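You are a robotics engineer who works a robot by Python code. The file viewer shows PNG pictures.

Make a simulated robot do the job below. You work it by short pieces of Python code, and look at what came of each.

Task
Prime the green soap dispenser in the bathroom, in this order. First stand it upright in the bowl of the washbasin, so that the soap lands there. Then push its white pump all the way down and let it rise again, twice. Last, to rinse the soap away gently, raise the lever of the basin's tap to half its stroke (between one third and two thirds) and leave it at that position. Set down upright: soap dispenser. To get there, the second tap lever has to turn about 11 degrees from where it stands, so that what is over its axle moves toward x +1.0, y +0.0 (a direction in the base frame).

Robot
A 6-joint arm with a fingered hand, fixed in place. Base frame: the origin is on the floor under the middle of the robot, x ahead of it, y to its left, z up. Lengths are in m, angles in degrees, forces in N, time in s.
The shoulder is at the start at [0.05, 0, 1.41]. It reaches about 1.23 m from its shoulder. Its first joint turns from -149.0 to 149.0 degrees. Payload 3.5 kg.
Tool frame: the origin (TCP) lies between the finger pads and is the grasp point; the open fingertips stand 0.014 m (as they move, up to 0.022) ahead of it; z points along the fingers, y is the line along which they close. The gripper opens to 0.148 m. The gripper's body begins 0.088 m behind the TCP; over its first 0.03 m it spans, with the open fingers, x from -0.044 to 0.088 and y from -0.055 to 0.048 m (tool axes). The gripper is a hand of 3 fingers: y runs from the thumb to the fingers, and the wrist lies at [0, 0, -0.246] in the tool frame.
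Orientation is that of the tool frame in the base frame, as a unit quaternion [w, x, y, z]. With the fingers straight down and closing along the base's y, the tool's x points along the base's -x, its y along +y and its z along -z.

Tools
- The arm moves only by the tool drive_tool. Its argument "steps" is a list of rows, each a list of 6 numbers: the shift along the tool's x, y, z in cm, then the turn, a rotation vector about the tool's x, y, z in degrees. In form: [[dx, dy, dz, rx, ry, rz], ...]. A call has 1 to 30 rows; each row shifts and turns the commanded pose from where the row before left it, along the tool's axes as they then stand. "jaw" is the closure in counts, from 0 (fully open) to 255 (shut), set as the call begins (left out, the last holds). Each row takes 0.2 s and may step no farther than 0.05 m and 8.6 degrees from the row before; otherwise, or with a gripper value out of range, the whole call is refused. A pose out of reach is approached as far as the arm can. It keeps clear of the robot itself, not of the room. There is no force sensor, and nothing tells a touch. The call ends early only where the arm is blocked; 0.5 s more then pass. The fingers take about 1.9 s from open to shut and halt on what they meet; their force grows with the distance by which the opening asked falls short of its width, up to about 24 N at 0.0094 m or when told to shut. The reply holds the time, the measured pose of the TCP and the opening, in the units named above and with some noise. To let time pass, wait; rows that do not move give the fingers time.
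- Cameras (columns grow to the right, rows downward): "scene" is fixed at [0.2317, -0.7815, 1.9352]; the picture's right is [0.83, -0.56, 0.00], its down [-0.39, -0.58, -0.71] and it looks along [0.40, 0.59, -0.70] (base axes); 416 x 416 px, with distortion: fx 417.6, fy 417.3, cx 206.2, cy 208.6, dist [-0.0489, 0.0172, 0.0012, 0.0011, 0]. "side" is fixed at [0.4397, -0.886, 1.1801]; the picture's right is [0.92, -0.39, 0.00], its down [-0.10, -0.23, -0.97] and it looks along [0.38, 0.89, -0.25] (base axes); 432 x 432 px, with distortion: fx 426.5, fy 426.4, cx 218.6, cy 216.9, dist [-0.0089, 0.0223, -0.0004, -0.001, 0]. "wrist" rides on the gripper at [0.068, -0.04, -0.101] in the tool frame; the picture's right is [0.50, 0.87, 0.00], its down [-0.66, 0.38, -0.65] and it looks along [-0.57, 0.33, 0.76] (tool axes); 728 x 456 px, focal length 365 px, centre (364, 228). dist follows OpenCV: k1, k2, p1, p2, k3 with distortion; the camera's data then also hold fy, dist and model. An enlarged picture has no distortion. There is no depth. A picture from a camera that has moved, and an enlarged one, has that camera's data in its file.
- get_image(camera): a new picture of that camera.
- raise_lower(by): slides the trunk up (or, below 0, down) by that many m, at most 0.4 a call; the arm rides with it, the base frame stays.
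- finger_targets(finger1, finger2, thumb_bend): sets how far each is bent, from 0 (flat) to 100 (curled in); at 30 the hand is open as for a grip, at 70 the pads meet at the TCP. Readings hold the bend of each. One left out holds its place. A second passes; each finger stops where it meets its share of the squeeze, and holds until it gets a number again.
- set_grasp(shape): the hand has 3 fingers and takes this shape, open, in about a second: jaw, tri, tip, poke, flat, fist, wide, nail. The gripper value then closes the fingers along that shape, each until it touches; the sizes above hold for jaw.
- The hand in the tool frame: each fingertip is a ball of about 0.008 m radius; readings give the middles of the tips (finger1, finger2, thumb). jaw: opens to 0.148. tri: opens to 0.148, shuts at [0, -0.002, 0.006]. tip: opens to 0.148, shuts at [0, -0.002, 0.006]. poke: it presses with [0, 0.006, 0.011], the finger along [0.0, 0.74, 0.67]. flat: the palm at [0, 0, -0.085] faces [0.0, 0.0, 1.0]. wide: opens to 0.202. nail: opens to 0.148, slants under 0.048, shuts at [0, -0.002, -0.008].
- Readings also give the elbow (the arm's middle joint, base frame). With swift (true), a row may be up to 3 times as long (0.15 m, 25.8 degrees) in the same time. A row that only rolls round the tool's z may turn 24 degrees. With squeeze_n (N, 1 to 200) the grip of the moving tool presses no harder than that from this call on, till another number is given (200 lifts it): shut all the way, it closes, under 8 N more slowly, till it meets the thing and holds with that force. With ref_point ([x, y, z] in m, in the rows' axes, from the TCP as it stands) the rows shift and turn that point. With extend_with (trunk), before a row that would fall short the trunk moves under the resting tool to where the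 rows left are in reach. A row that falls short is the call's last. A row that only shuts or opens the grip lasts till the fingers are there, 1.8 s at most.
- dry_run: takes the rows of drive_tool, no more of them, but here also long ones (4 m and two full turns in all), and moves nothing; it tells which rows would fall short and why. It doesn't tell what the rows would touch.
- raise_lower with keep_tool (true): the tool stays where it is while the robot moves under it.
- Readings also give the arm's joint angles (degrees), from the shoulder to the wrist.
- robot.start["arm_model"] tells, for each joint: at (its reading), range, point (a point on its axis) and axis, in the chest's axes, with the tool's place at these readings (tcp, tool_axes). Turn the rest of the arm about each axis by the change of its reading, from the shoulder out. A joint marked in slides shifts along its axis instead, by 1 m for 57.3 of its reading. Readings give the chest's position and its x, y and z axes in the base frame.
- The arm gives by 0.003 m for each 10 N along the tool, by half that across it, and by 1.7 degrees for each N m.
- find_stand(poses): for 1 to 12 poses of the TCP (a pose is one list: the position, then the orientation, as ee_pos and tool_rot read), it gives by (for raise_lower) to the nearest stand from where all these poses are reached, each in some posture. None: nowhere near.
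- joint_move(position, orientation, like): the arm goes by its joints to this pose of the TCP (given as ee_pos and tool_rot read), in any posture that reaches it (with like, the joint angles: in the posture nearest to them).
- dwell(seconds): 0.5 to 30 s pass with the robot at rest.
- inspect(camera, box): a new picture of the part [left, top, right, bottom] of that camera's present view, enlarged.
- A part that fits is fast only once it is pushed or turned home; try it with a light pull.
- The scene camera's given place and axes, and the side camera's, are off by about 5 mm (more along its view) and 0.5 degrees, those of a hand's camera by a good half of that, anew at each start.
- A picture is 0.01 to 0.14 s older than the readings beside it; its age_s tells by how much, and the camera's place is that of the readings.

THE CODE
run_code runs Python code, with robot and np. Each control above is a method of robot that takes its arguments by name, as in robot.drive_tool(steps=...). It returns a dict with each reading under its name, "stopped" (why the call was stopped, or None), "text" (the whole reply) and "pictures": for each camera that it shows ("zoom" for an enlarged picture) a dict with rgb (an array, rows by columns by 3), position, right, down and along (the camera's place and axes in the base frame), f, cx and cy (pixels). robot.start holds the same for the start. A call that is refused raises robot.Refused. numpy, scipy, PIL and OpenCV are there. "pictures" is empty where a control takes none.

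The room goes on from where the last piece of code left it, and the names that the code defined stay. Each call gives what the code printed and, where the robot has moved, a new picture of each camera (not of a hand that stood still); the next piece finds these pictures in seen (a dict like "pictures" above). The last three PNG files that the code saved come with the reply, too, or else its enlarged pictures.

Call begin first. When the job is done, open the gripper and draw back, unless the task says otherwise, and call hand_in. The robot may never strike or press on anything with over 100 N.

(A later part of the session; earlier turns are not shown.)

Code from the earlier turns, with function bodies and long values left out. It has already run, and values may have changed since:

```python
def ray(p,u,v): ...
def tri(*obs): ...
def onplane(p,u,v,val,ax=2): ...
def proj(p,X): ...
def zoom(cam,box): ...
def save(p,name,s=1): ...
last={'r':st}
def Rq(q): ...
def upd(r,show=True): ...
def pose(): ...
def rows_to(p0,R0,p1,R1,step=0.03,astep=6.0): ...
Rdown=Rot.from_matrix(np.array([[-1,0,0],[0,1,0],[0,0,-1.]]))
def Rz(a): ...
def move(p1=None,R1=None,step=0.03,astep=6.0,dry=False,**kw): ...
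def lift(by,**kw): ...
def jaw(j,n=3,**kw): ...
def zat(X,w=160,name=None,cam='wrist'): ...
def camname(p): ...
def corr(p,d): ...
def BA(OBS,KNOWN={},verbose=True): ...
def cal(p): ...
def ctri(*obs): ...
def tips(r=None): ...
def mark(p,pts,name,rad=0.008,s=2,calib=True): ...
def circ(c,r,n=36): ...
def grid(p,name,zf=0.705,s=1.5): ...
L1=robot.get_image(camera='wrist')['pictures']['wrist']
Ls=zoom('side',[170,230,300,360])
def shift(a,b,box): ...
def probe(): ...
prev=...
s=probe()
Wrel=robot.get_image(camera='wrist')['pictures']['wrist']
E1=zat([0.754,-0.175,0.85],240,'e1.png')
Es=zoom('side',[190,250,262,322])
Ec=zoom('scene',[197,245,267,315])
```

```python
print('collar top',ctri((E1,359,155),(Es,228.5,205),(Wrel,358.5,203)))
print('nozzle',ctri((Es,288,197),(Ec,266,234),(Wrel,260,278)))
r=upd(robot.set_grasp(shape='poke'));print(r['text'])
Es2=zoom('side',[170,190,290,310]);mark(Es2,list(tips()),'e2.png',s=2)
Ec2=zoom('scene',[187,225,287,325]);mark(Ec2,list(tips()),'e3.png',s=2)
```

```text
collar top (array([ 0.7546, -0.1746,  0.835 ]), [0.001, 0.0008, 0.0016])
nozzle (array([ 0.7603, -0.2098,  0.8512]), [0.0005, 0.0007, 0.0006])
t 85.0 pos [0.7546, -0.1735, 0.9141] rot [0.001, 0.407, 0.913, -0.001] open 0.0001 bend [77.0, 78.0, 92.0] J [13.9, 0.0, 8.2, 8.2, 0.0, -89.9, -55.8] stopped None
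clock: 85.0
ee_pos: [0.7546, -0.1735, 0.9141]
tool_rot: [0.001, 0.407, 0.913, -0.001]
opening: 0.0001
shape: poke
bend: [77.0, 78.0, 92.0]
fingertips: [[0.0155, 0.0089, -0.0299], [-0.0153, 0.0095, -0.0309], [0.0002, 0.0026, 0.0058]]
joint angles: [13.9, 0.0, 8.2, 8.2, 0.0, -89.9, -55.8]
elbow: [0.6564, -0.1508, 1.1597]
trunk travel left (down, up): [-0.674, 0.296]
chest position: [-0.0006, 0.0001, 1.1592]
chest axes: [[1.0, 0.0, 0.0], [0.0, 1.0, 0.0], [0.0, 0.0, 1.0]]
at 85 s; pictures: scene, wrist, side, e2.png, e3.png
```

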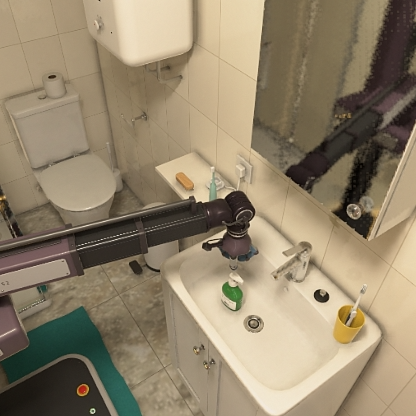

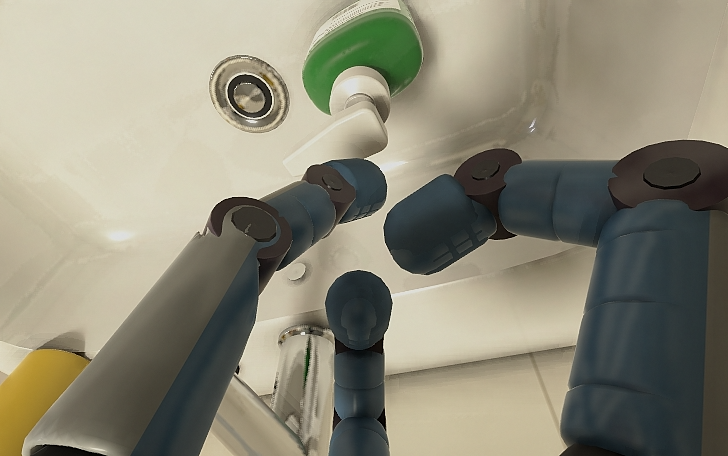

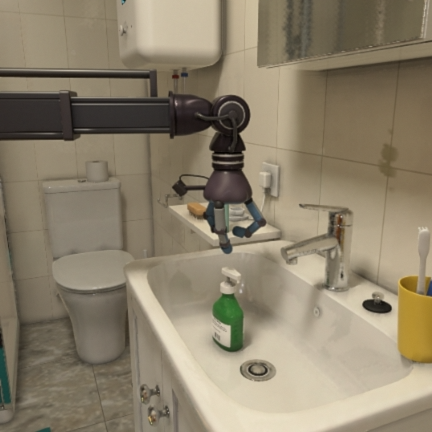

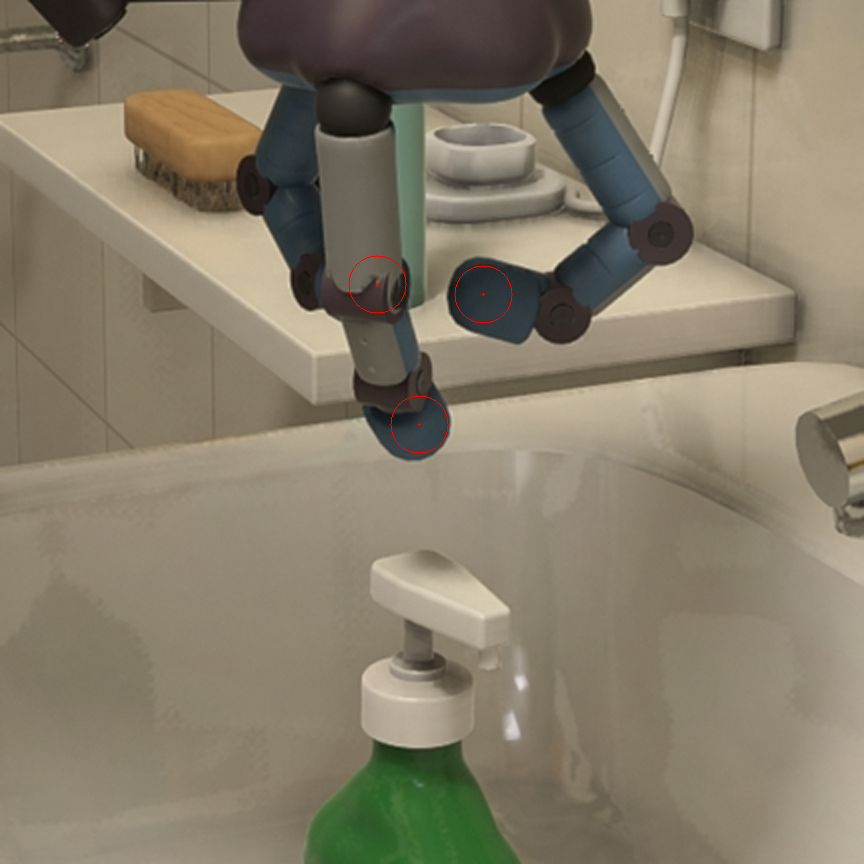

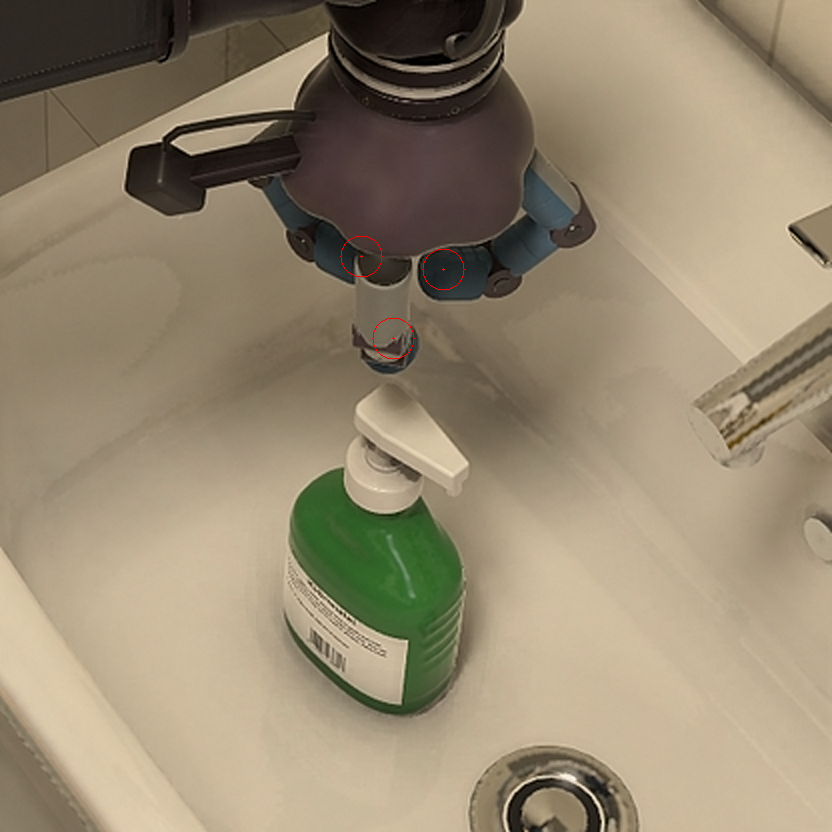

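```python
lift(0.02)
upd(robot.set_grasp(shape='jaw'))
jaw(255,n=3)
Rpress=Rz(9)*Rdown
AX2=np.array([0.7545,-0.1752])
def settle(p,R,tol=0.0012,n=4,step=0.01):
    for i in range(n):
        p0,R0=pose(); t=np.array([p[0],p[1],p0[2]])
        if np.linalg.norm(t-p0)<tol and np.degrees((R0.inv()*R).magnitude())<0.5: break
        move(t,R,step=step,astep=5); upd(robot.dwell(seconds=0.5),False)
settle(AX2,Rpress)
lift(0.893-pose()[0][2])
settle(AX2,Rpress)
print(pose()[0],tips())
BOX=[190,240,262,312]
S0=zoom('side',BOX);mark(S0,list(tips()),'e2.png',s=2)
C0=zoom('scene',[197,245,267,315]);save(C0,'e3.png',2)
```

```text
t 85.8 pos [0.7552, -0.1736, 0.9341] rot [0.001, 0.407, 0.913, -0.001] open 0.0001 bend [78.0, 78.0, 90.0] J [13.9, 0.0, 8.2, 8.2, -0.1, -89.9, -55.7] stopped None
t 86.7 pos [0.7557, -0.1742, 0.9337] rot [0.001, 0.407, 0.913, -0.001] open 0.1417 bend [32.0, 32.0, 32.0] J [13.9, 0.0, 8.2, 8.2, -0.1, -89.9, -55.7] stopped None
t 92.8 pos [0.7557, -0.1742, 0.9337] rot [0.001, 0.407, 0.913, -0.001] open 0.0 bend [70.0, 71.0, 70.0] J [13.9, 0.0, 8.2, 8.2, -0.1, -89.9, -55.7] stopped None
  tips [[0.0065, 0.004, 0.0062], [-0.0045, 0.0036, 0.0063], [0.0, -0.0051, 0.0064]]
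t 95.7 pos [0.7515, -0.1753, 0.933] rot [0.0, -0.078, 0.997, 0.0] open 0.0 bend [70.0, 71.0, 70.0] J [14.0, 0.0, 8.1, 8.1, 0.0, -90.0, -113.0] stopped None
t 96.7 pos [0.7548, -0.1764, 0.9324] rot [0.0, -0.079, 0.997, 0.0] open 0.0 bend [70.0, 71.0, 70.0] J [14.0, 0.0, 8.2, 8.2, 0.0, -90.0, -113.0] stopped None
t 97.8 pos [0.7555, -0.1741, 0.9347] rot [0.0, -0.079, 0.997, 0.0] open 0.0 bend [70.0, 71.0, 70.0] J [13.8, 0.0, 8.2, 8.2, 0.0, -90.0, -112.9] stopped None
t 98.8 pos [0.7543, -0.1763, 0.9323] rot [0.0, -0.078, 0.997, 0.0] open 0.0 bend [70.0, 71.0, 70.0] J [14.0, 0.0, 8.2, 8.2, 0.0, -90.0, -113.0] stopped None
t 100.5 pos [0.7557, -0.1772, 0.8938] rot [0.0, -0.079, 0.997, 0.0] open 0.0 bend [70.0, 71.0, 70.0] J [14.0, 0.0, 8.2, 8.2, 0.0, -90.0, -113.0] stopped None
t 101.1 pos [0.7539, -0.1734, 0.8934] rot [0.0, -0.079, 0.997, 0.0] open 0.0 bend [70.0, 71.0, 70.0] J [13.8, 0.0, 8.2, 8.2, 0.0, -90.0, -112.9] stopped None
t 102.2 pos [0.7541, -0.174, 0.8939] rot [0.0, -0.078, 0.997, 0.0] open 0.0 bend [70.0, 71.0, 70.0] J [14.0, 0.0, 8.2, 8.2, 0.0, -90.0, -113.0] stopped None
[ 0.7541 -0.1741  0.894 ] [[ 0.74708812 -0.1713571   0.8875    ]
 [ 0.75798539 -0.16984397  0.8877    ]
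 [ 0.75489314 -0.17913795  0.8876    ]]
at 103 s; pictures: scene, wrist, side, e2.png, e3.png
```

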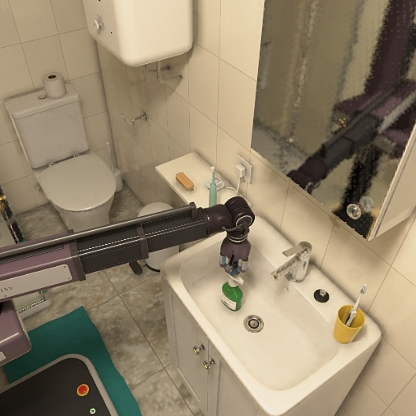

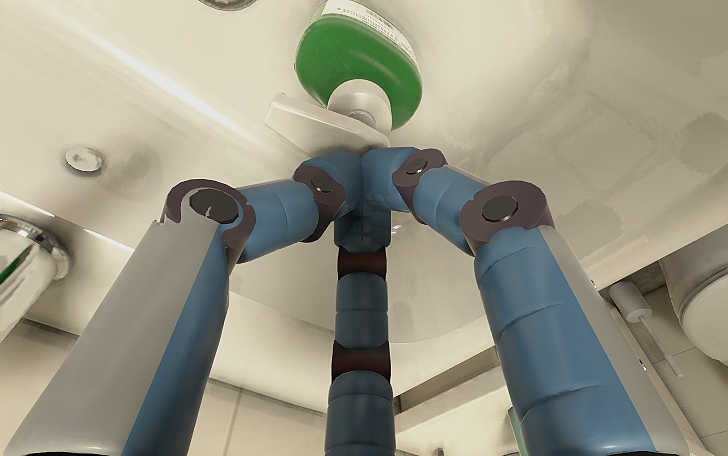

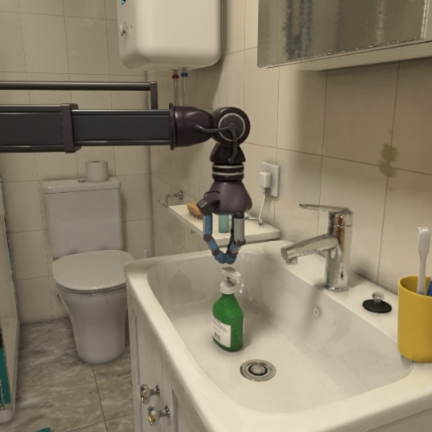

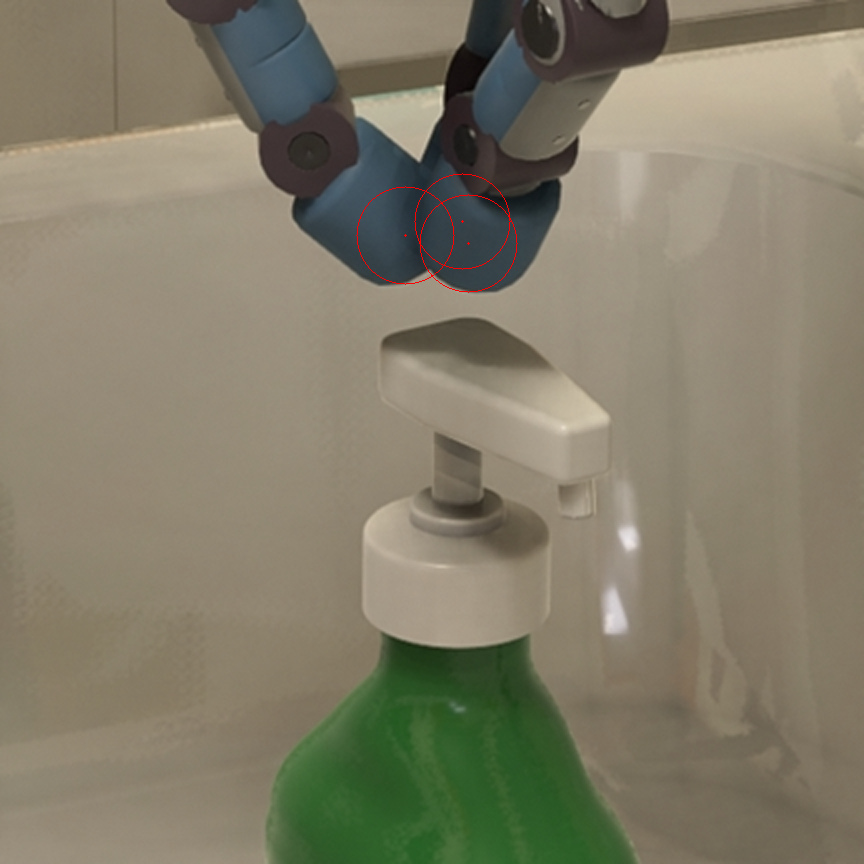

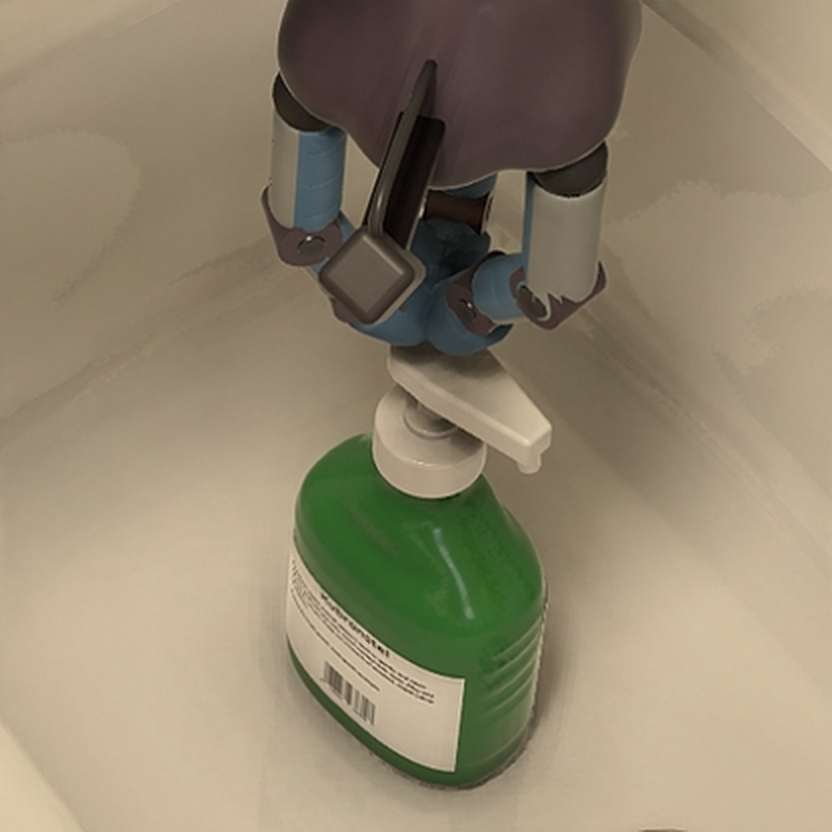

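```python
def nudge(dx,dy):
    p0,R0=pose(); d=R0.inv().apply([dx,dy,0])*100
    return upd(robot.drive_tool(steps=[[float(d[0]),float(d[1]),float(d[2]),0,0,0],[0]*6]))
nudge(0.002,-0.002)
lift(-0.008)
def head():
    s=zoom('side',BOX)
    h=shift(S0['rgb'],s['rgb'],(268,205,310,262)); c=shift(S0['rgb'],s['rgb'],(172,285,285,335))
    print('   z',pose()[0][2],'spout px',h,'collar px',c,'-> pump down mm %.1f'%((h[1]-c[1])/2.72),'tips',last['r']['fingertips'])
    return s
s=head();mark(s,list(tips()),'e2.png',s=2)
```

```text
t 103.2 pos [0.7547, -0.1768, 0.8933] rot [0.0, -0.078, 0.997, 0.0] open 0.0 bend [70.0, 71.0, 70.0] J [14.1, 0.0, 8.2, 8.2, 0.0, -90.0, -113.1] stopped None
t 103.9 pos [0.7553, -0.177, 0.8865] rot [0.0, -0.079, 0.997, 0.0] open 0.0 bend [70.0, 71.0, 70.0] J [14.1, 0.0, 8.2, 8.2, 0.0, -90.0, -113.1] stopped None
   z 0.8865 spout px (0.06, 0.01, 0.99) collar px (-0.03, 0.0, 1.0) -> pump down mm 0.0 tips [[0.0065, 0.0038, 0.0065], [-0.0045, 0.0036, 0.0063], [0.0, -0.0051, 0.0064]]
at 104 s; pictures: scene, wrist, side, e2.png
```

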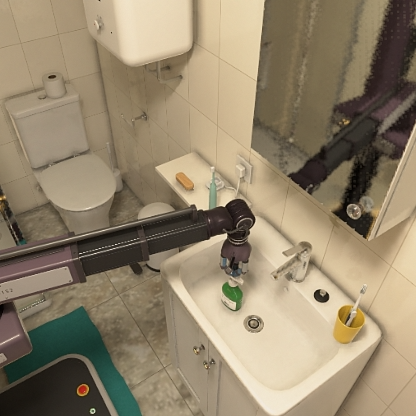

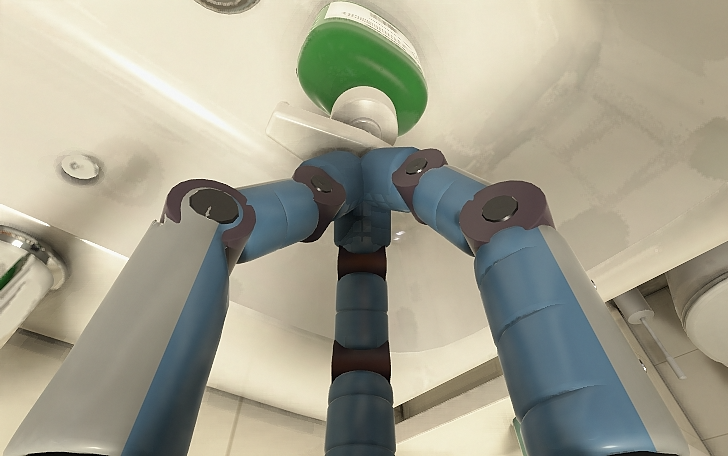

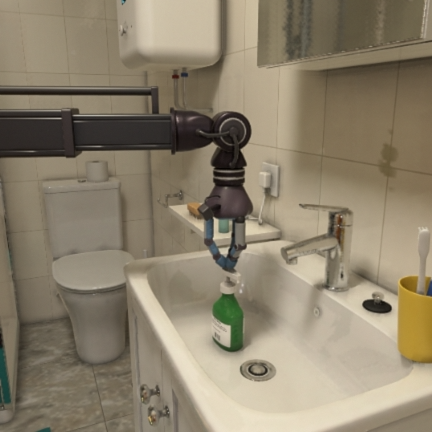

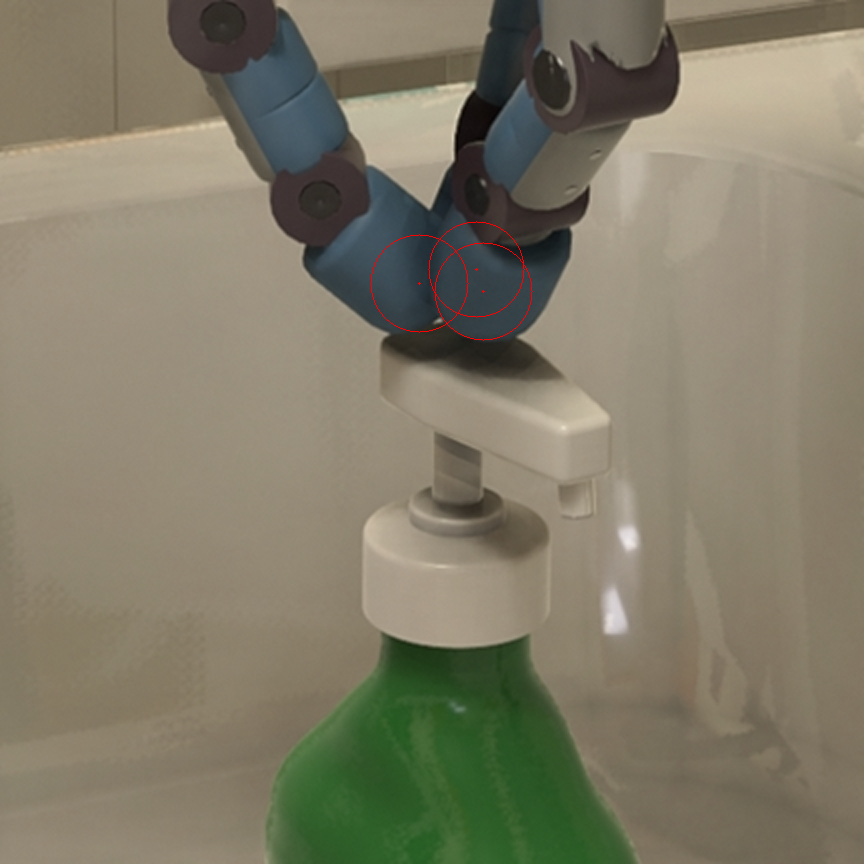

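```python
def head():
    s=zoom('side',BOX)
    h=shift(S0['rgb'],s['rgb'],(268,205,310,262)); c=shift(S0['rgb'],s['rgb'],(172,300,275,335))
    d=(h[1]-c[1])/2.72
    print('   z',pose()[0][2],'spout px',h,'collar px',c,'-> pump down mm %.1f'%d,'tips',last['r']['fingertips'])
    return s,d,c
for i in range(3):
    lift(-0.005); s,d,c=head()
    if abs(c[0])>5 or abs(c[1])>5: break
save(s,'e2.png',2)
```

```text
t 104.6 pos [0.7533, -0.176, 0.8814] rot [0.0, -0.079, 0.997, 0.0] open 0.0 bend [70.0, 71.0, 70.0] J [14.1, 0.0, 8.2, 8.2, 0.0, -90.0, -113.1] stopped None
   z 0.8814 spout px (0.02, 2.24, 0.97) collar px (-0.15, 0.04, 1.0) -> pump down mm 0.8 tips [[0.0065, 0.0038, 0.0065], [-0.0045, 0.0036, 0.0063], [0.0, -0.0051, 0.0064]]
t 105.4 pos [0.7545, -0.1768, 0.8759] rot [0.0, -0.079, 0.997, 0.0] open 0.0 bend [70.0, 71.0, 70.0] J [14.1, 0.0, 8.2, 8.2, 0.1, -89.9, -113.2] stopped None
   z 0.8759 spout px (-0.92, 15.68, 0.87) collar px (-0.93, 0.19, 1.0) -> pump down mm 5.7 tips [[0.006, 0.0029, 0.0065], [-0.0048, 0.0042, 0.006], [0.0, -0.0051, 0.0064]]
t 106.1 pos [0.756, -0.1757, 0.871] rot [0.001, -0.079, 0.997, 0.0] open 0.0 bend [70.0, 71.0, 70.0] J [14.1, 0.0, 8.2, 8.2, 0.1, -89.9, -113.1] stopped None
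   z 0.871 spout px (-1.2, 28.77, 0.84) collar px (-1.16, 0.26, 0.99) -> pump down mm 10.5 tips [[0.006, 0.0029, 0.0065], [-0.0048, 0.0042, 0.006], [0.0, -0.0051, 0.0064]]
at 106 s; pictures: scene, wrist, side, e2.png
```

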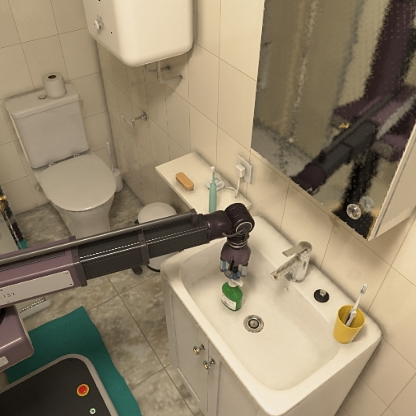

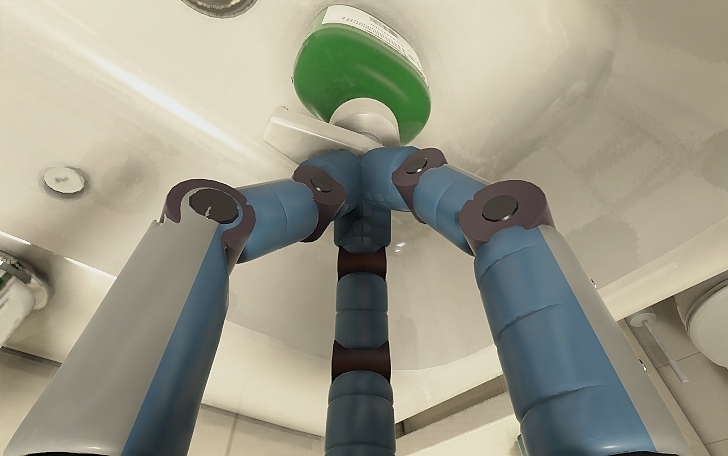

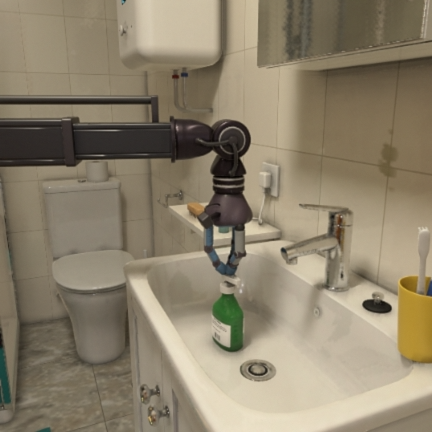

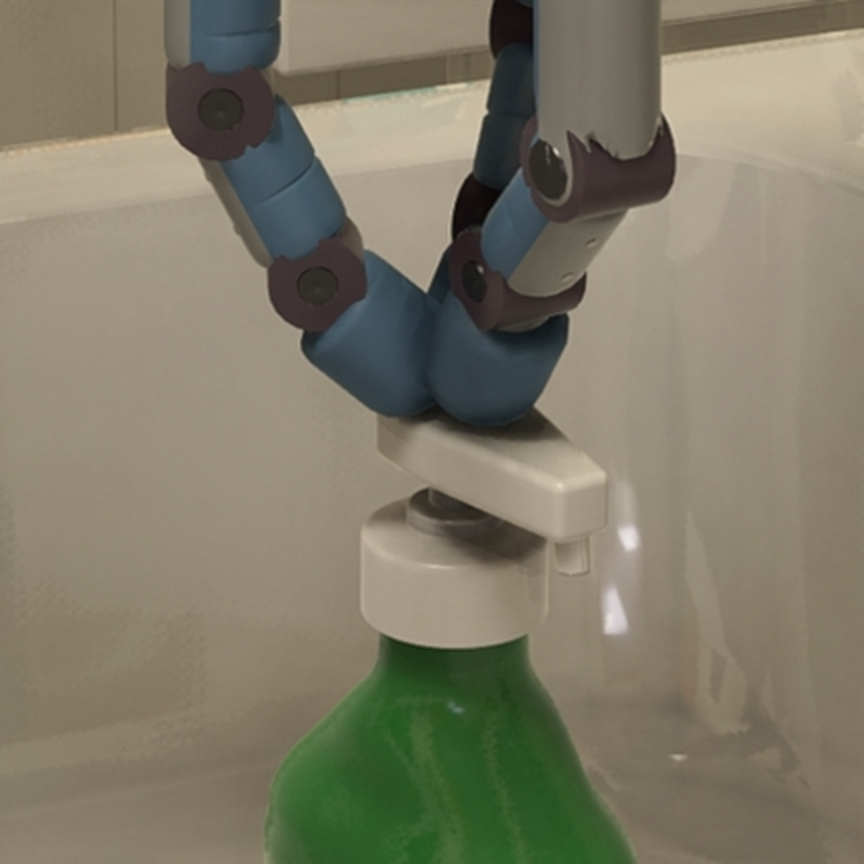

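```python
prev=d
for i in range(5):
    lift(-0.002); s,d,c=head()
    if abs(c[0])>5 or abs(c[1])>5 or d-prev<0.7 or last['r']['stopped']: break
    prev=d
save(s,'e2.png',2)
```

```text
t 106.7 pos [0.7542, -0.1768, 0.8705] rot [0.001, -0.079, 0.997, 0.001] open 0.0 bend [70.0, 71.0, 70.0] J [14.1, 0.0, 8.2, 8.2, 0.1, -89.9, -113.2] stopped None
   z 0.8705 spout px (-0.67, 32.01, 0.86) collar px (-0.5, 0.12, 0.99) -> pump down mm 11.7 tips [[0.006, 0.0029, 0.0065], [-0.0048, 0.0042, 0.006], [0.0, -0.0051, 0.0064]]
t 107.4 pos [0.755, -0.1765, 0.8675] rot [0.001, -0.079, 0.997, 0.001] open 0.0 bend [71.0, 71.0, 70.0] J [14.1, 0.0, 8.2, 8.2, 0.1, -89.9, -113.1] stopped None
   z 0.8675 spout px (-2.39, 38.13, 0.86) collar px (-1.69, 0.33, 0.99) -> pump down mm 13.9 tips [[0.006, 0.0029, 0.0065], [-0.0041, 0.0029, 0.0066], [0.0, -0.0051, 0.0064]]
t 108.1 pos [0.7545, -0.1764, 0.8672] rot [0.003, -0.079, 0.997, 0.001] open 0.0 bend [71.0, 71.0, 70.0] J [14.1, 0.0, 8.2, 8.2, 0.2, -89.9, -113.2] stopped None
   z 0.8672 spout px (-3.64, 38.54, 0.87) collar px (-2.26, 0.67, 0.99) -> pump down mm 13.9 tips [[0.006, 0.0029, 0.0065], [-0.0041, 0.0029, 0.0066], [0.0, -0.0051, 0.0064]]
at 108 s; pictures: scene, wrist, side, e2.png
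```

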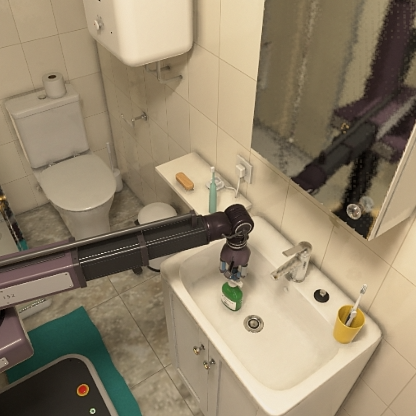

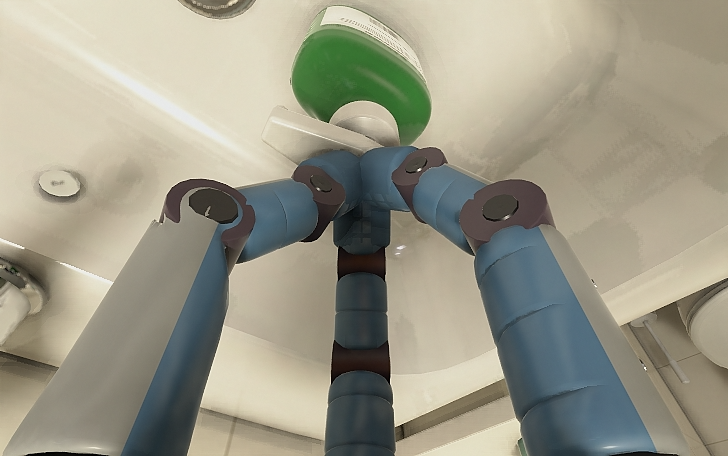

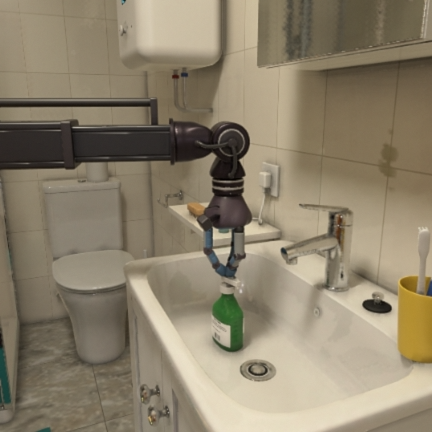

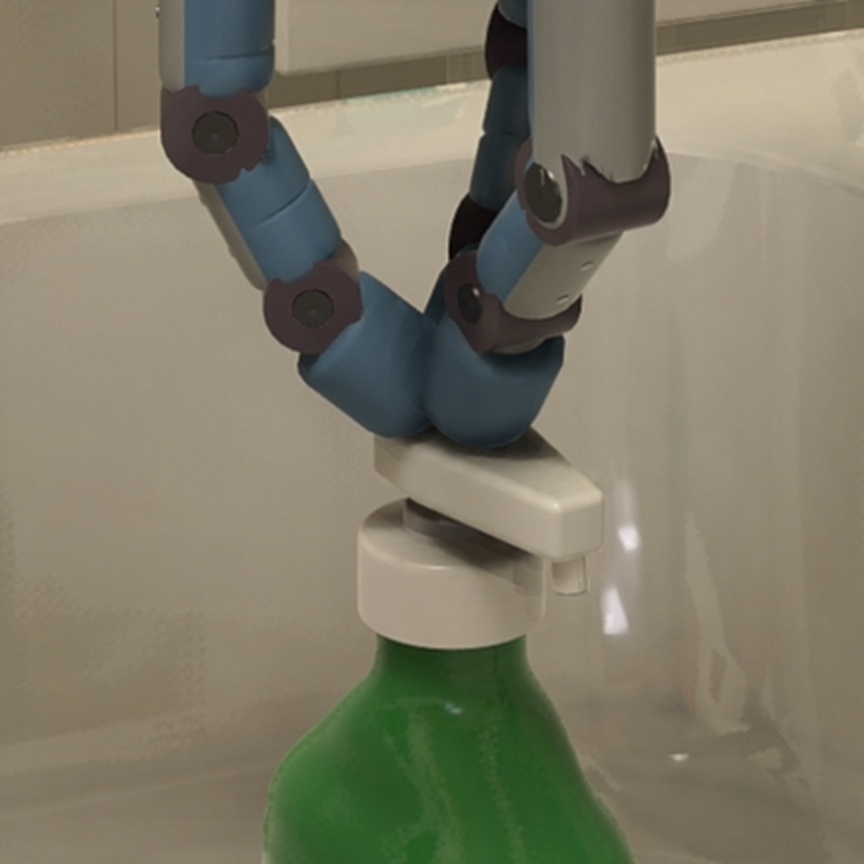

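```python
print('chest',last['r']['chest position'])
lift(-0.001); s,d,c=head(); print('chest',last['r']['chest position'])
save(s,'e1.png',2)
lift(0.010); s,d,c=head(); print('chest',last['r']['chest position'])
lift(0.014); upd(robot.dwell(seconds=1.5)); s,d,c=head(); print('chest',last['r']['chest position'])
save(s,'e2.png',2)
Fs=zoom('side',[185,290,295,400]);save(Fs,'e3.png',2)
```

```text
chest [-0.0027, 0.0003, 1.1112]
t 109.9 pos [0.7553, -0.1767, 0.867] rot [0.001, -0.08, 0.997, 0.0] open 0.0 bend [71.0, 71.0, 70.0] J [14.1, 0.0, 8.2, 8.3, 0.1, -89.9, -113.1] stopped the arm was blocked; the commanded pose is now the measured one
   z 0.867 spout px (-1.61, 38.21, 0.84) collar px (-0.96, 0.28, 0.99) -> pump down mm 13.9 tips [[0.006, 0.0029, 0.0065], [-0.0042, 0.0035, 0.0056], [0.0, -0.0051, 0.0064]]
chest [-0.0008, -0.0014, 1.1116]
t 110.6 pos [0.7557, -0.1767, 0.8671] rot [0.001, -0.079, 0.997, 0.0] open 0.0 bend [71.0, 71.0, 70.0] J [14.1, 0.0, 8.3, 8.3, 0.1, -89.9, -113.1] stopped the arm was blocked; the commanded pose is now the measured one
   z 0.8671 spout px (-2.51, 38.36, 0.85) collar px (-1.8, 0.42, 0.99) -> pump down mm 13.9 tips [[0.006, 0.0033, 0.0053], [-0.0042, 0.0035, 0.0056], [0.0, -0.0051, 0.0064]]
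chest [-0.001, -0.0013, 1.1115]
t 111.4 pos [0.7567, -0.1768, 0.8791] rot [0.0, -0.08, 0.997, 0.001] open 0.0 bend [71.0, 71.0, 70.0] J [14.1, 0.0, 8.3, 8.3, 0.1, -90.0, -113.1] stopped None
t 112.9 pos [0.7565, -0.1769, 0.8792] rot [0.0, -0.08, 0.997, 0.001] open 0.0 bend [71.0, 71.0, 70.0] J [14.1, 0.0, 8.3, 8.3, 0.1, -90.0, -113.1] stopped None
   z 0.8792 spout px (2.8, 5.73, 0.9) collar px (2.21, -0.71, 0.99) -> pump down mm 2.4 tips [[0.0059, 0.0039, 0.0057], [-0.0042, 0.0035, 0.0056], [0.0, -0.0051, 0.0064]]
chest [0.0, 0.0004, 1.125]
at 113 s; pictures: scene, wrist, side, e1.png, e2.png, e3.png
```

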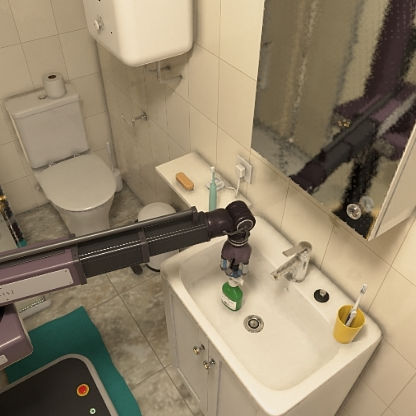

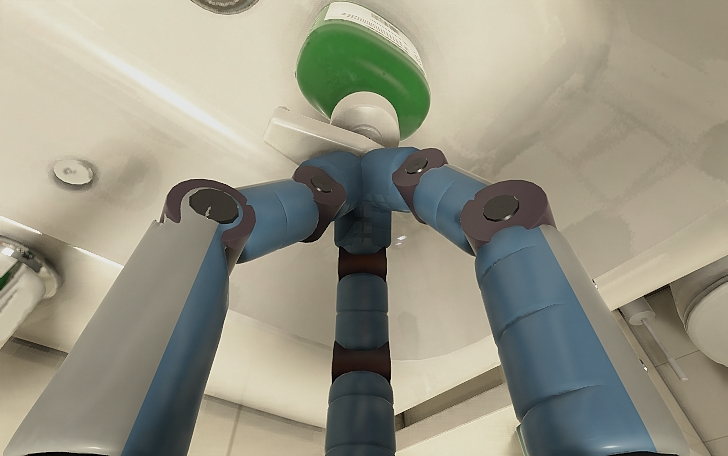

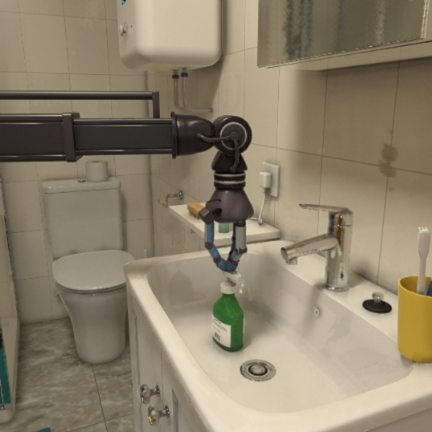

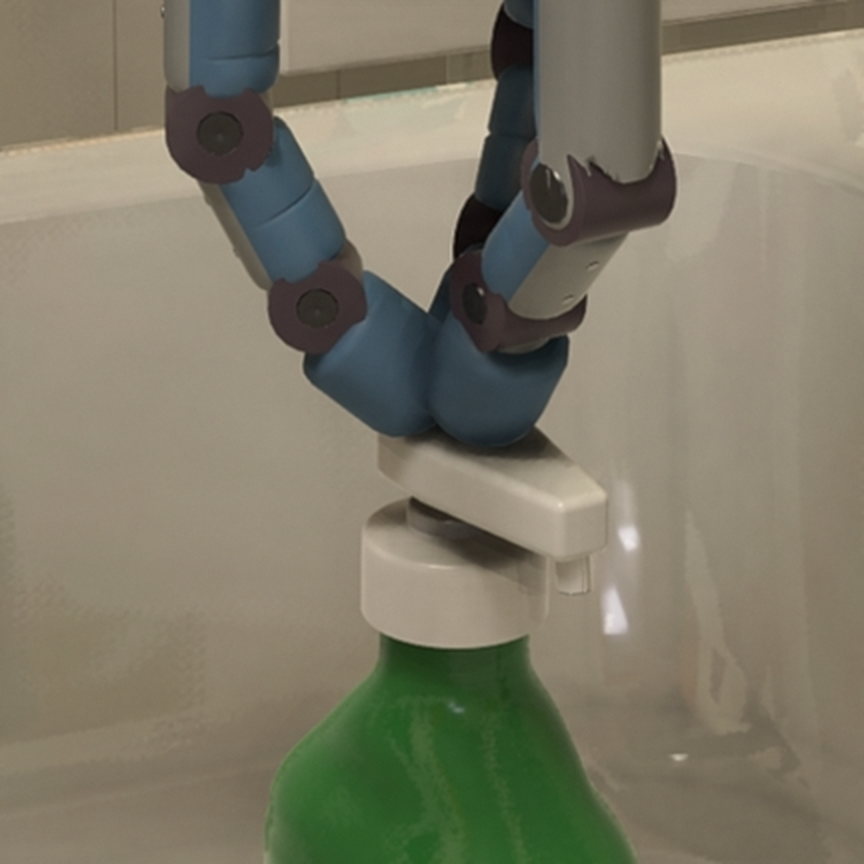

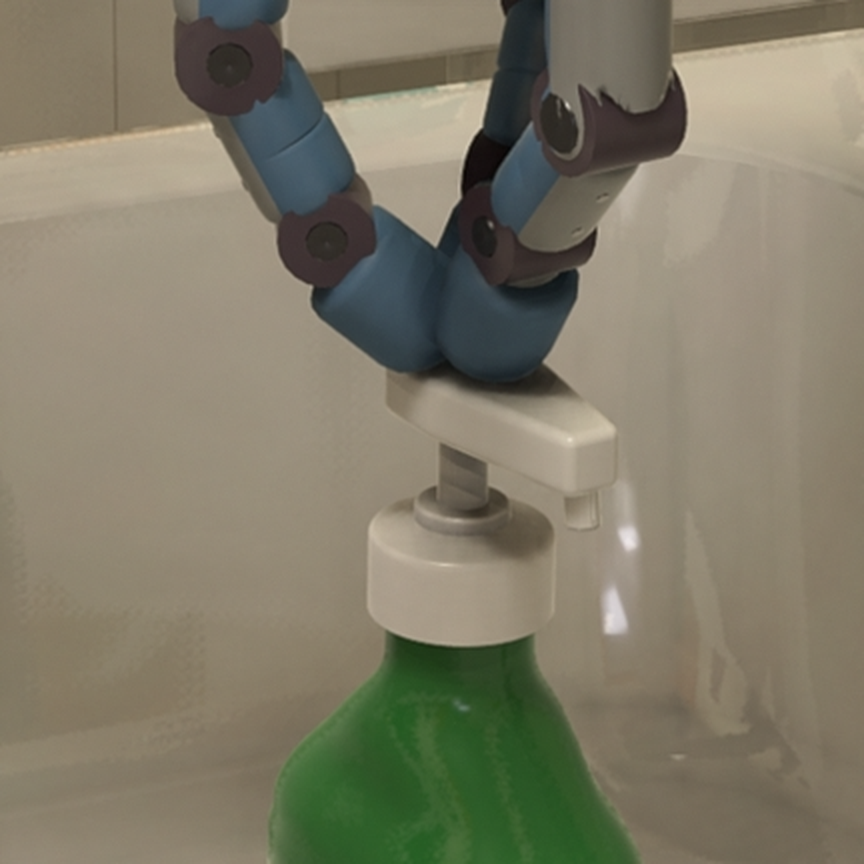

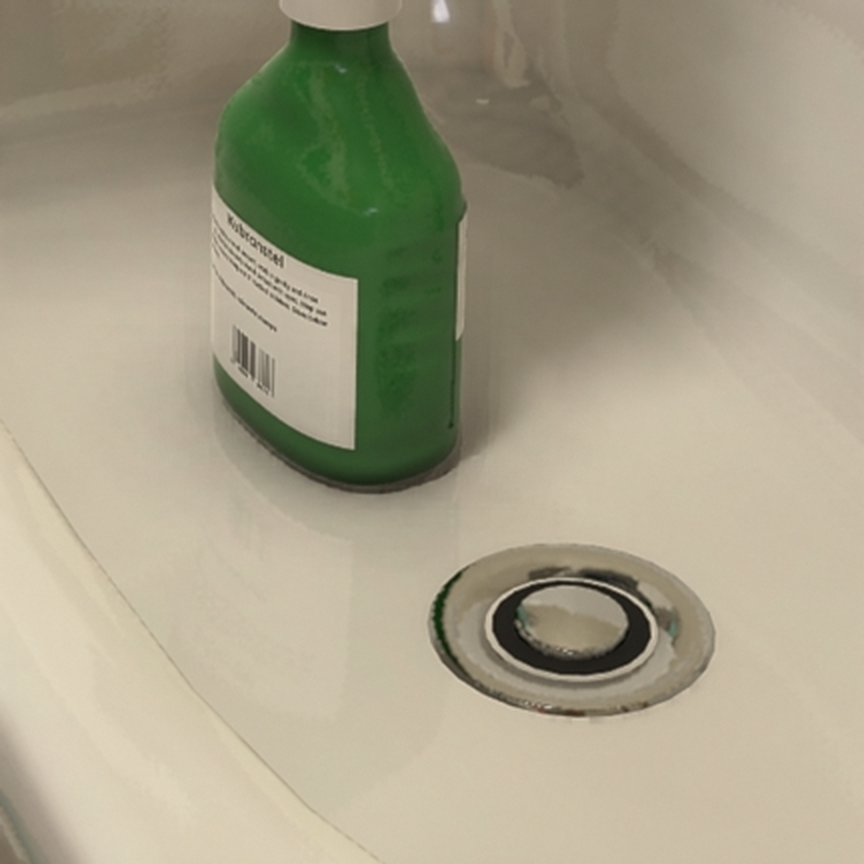

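```python
lift(0.009); upd(robot.dwell(seconds=1.5)); s,d,c=head(); print('chest',last['r']['chest position'])
mark(s,list(tips()),'e2.png',s=2)
Fc=zoom('scene',[205,270,275,340]);save(Fc,'e3.png',2)
```

```text
t 113.7 pos [0.7577, -0.178, 0.8872] rot [0.0, -0.079, 0.997, 0.0] open 0.0 bend [71.0, 71.0, 70.0] J [14.1, 0.0, 8.3, 8.3, 0.0, -90.0, -113.2] stopped None
t 115.2 pos [0.7569, -0.1764, 0.8884] rot [0.0, -0.08, 0.997, 0.0] open 0.0 bend [71.0, 71.0, 70.0] J [14.1, 0.0, 8.3, 8.3, 0.0, -90.0, -113.1] stopped None
   z 0.8884 spout px (0.1, 0.13, 0.98) collar px (-0.09, 0.12, 1.0) -> pump down mm 0.0 tips [[0.0048, 0.0027, 0.0058], [-0.0053, 0.0041, 0.0062], [0.0, -0.0051, 0.0064]]
chest [0.0001, 0.0006, 1.1343]
at 115 s; pictures: scene, wrist, side, e2.png, e3.png
```

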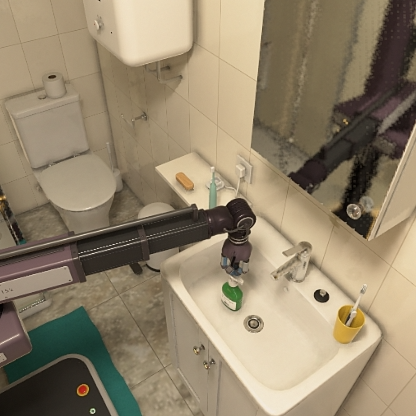

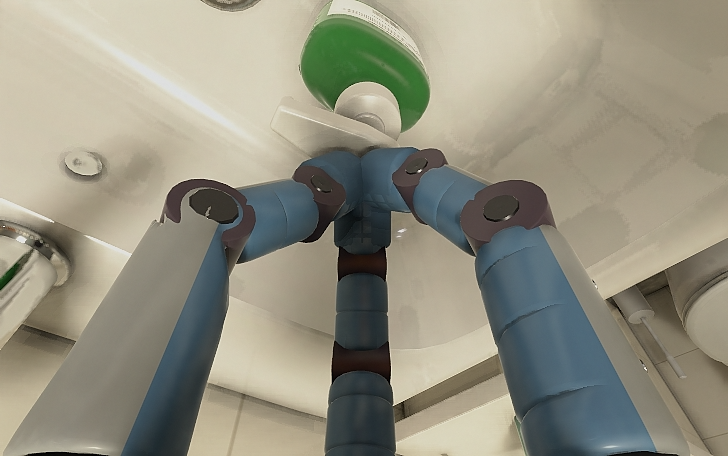

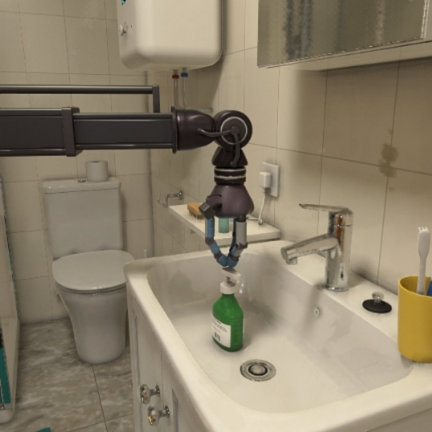

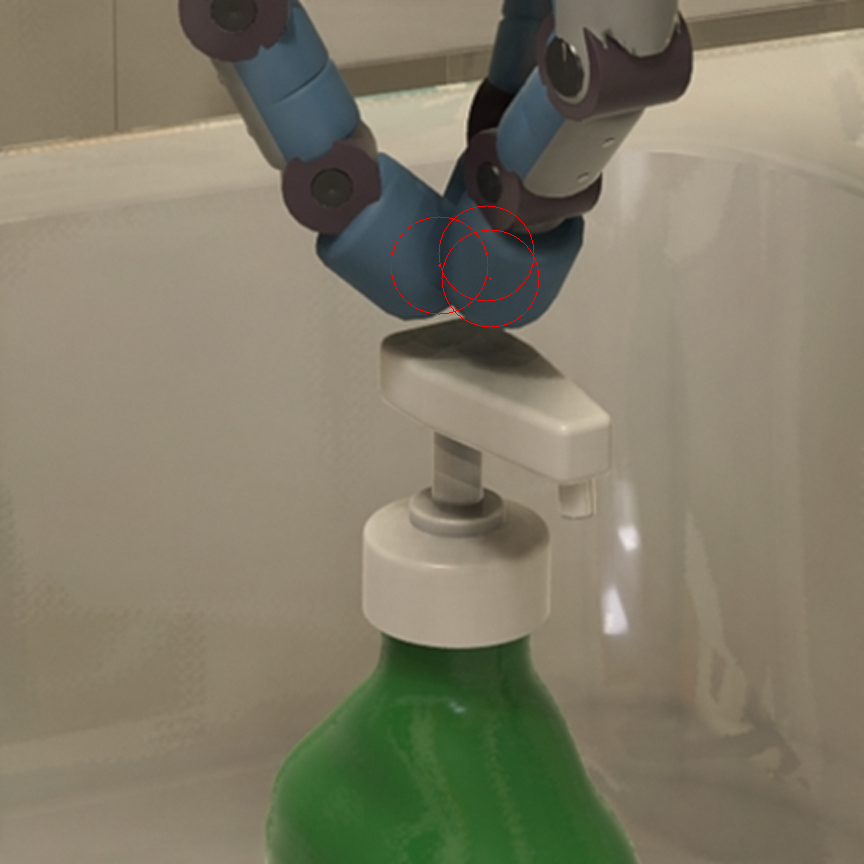

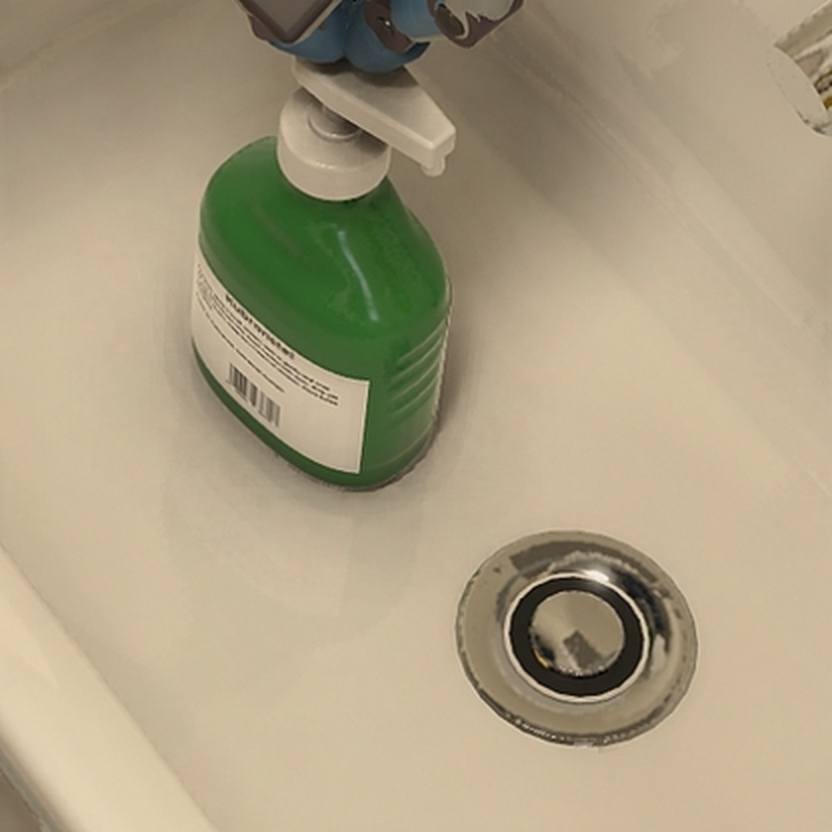

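```python
nudge(-0.002,0.0)
lift(-0.010); s,d,c=head()
if abs(c[0])<5:
    lift(-min(0.008,(11.5-d)/1000)); s,d,c=head()
    for i in range(6):
        if d>13.8 or abs(c[0])>5 or last['r']['stopped']: break
        lift(-max(0.001,min(0.002,(14.1-d)/1000))); s,d,c=head(); print('chest',last['r']['chest position'])
save(s,'e2.png',2)
```

```text
t 115.8 pos [0.7546, -0.1769, 0.8888] rot [0.0, -0.079, 0.997, 0.0] open 0.0 bend [71.0, 71.0, 70.0] J [14.1, 0.0, 8.2, 8.2, 0.0, -90.0, -113.2] stopped None
t 116.5 pos [0.7543, -0.1761, 0.8775] rot [0.0, -0.08, 0.997, 0.0] open 0.0 bend [71.0, 71.0, 70.0] J [14.1, 0.0, 8.2, 8.2, 0.0, -90.0, -113.2] stopped None
   z 0.8775 spout px (-0.72, 10.56, 0.9) collar px (-0.74, 0.24, 0.99) -> pump down mm 3.8 tips [[0.0048, 0.0027, 0.0058], [-0.0053, 0.0041, 0.0062], [0.0, -0.0051, 0.0064]]
t 117.2 pos [0.7539, -0.1767, 0.8707] rot [0.002, -0.08, 0.997, 0.001] open 0.0 bend [71.0, 71.0, 70.0] J [14.1, 0.0, 8.2, 8.2, 0.1, -89.9, -113.2] stopped None
   z 0.8707 spout px (-0.69, 30.99, 0.85) collar px (-0.51, 0.23, 0.99) -> pump down mm 11.3 tips [[0.0052, 0.0029, 0.0064], [-0.0048, 0.0039, 0.0061], [0.0, -0.0051, 0.0064]]
t 117.8 pos [0.7536, -0.1767, 0.8699] rot [0.002, -0.079, 0.997, 0.001] open 0.0 bend [71.0, 71.0, 70.0] J [14.1, 0.0, 8.2, 8.2, 0.1, -89.9, -113.2] stopped None
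   z 0.8699 spout px (-1.93, 34.29, 0.88) collar px (-1.3, 0.54, 0.99) -> pump down mm 12.4 tips [[0.0052, 0.0029, 0.0064], [-0.0048, 0.0039, 0.0061], [0.0, -0.0051, 0.0064]]
chest [-0.0009, 0.0003, 1.1148]
t 118.4 pos [0.7535, -0.1762, 0.8674] rot [0.002, -0.08, 0.997, 0.001] open 0.0 bend [71.0, 71.0, 70.0] J [14.1, 0.0, 8.2, 8.2, 0.1, -89.9, -113.2] stopped None
   z 0.8674 spout px (-3.05, 38.43, 0.87) collar px (-1.86, 0.64, 0.99) -> pump down mm 13.9 tips [[0.0052, 0.0029, 0.0064], [-0.0048, 0.0039, 0.0061], [0.0, -0.0051, 0.0064]]
chest [-0.0017, 0.0001, 1.1119]
at 118 s; pictures: scene, wrist, side, e2.png
```

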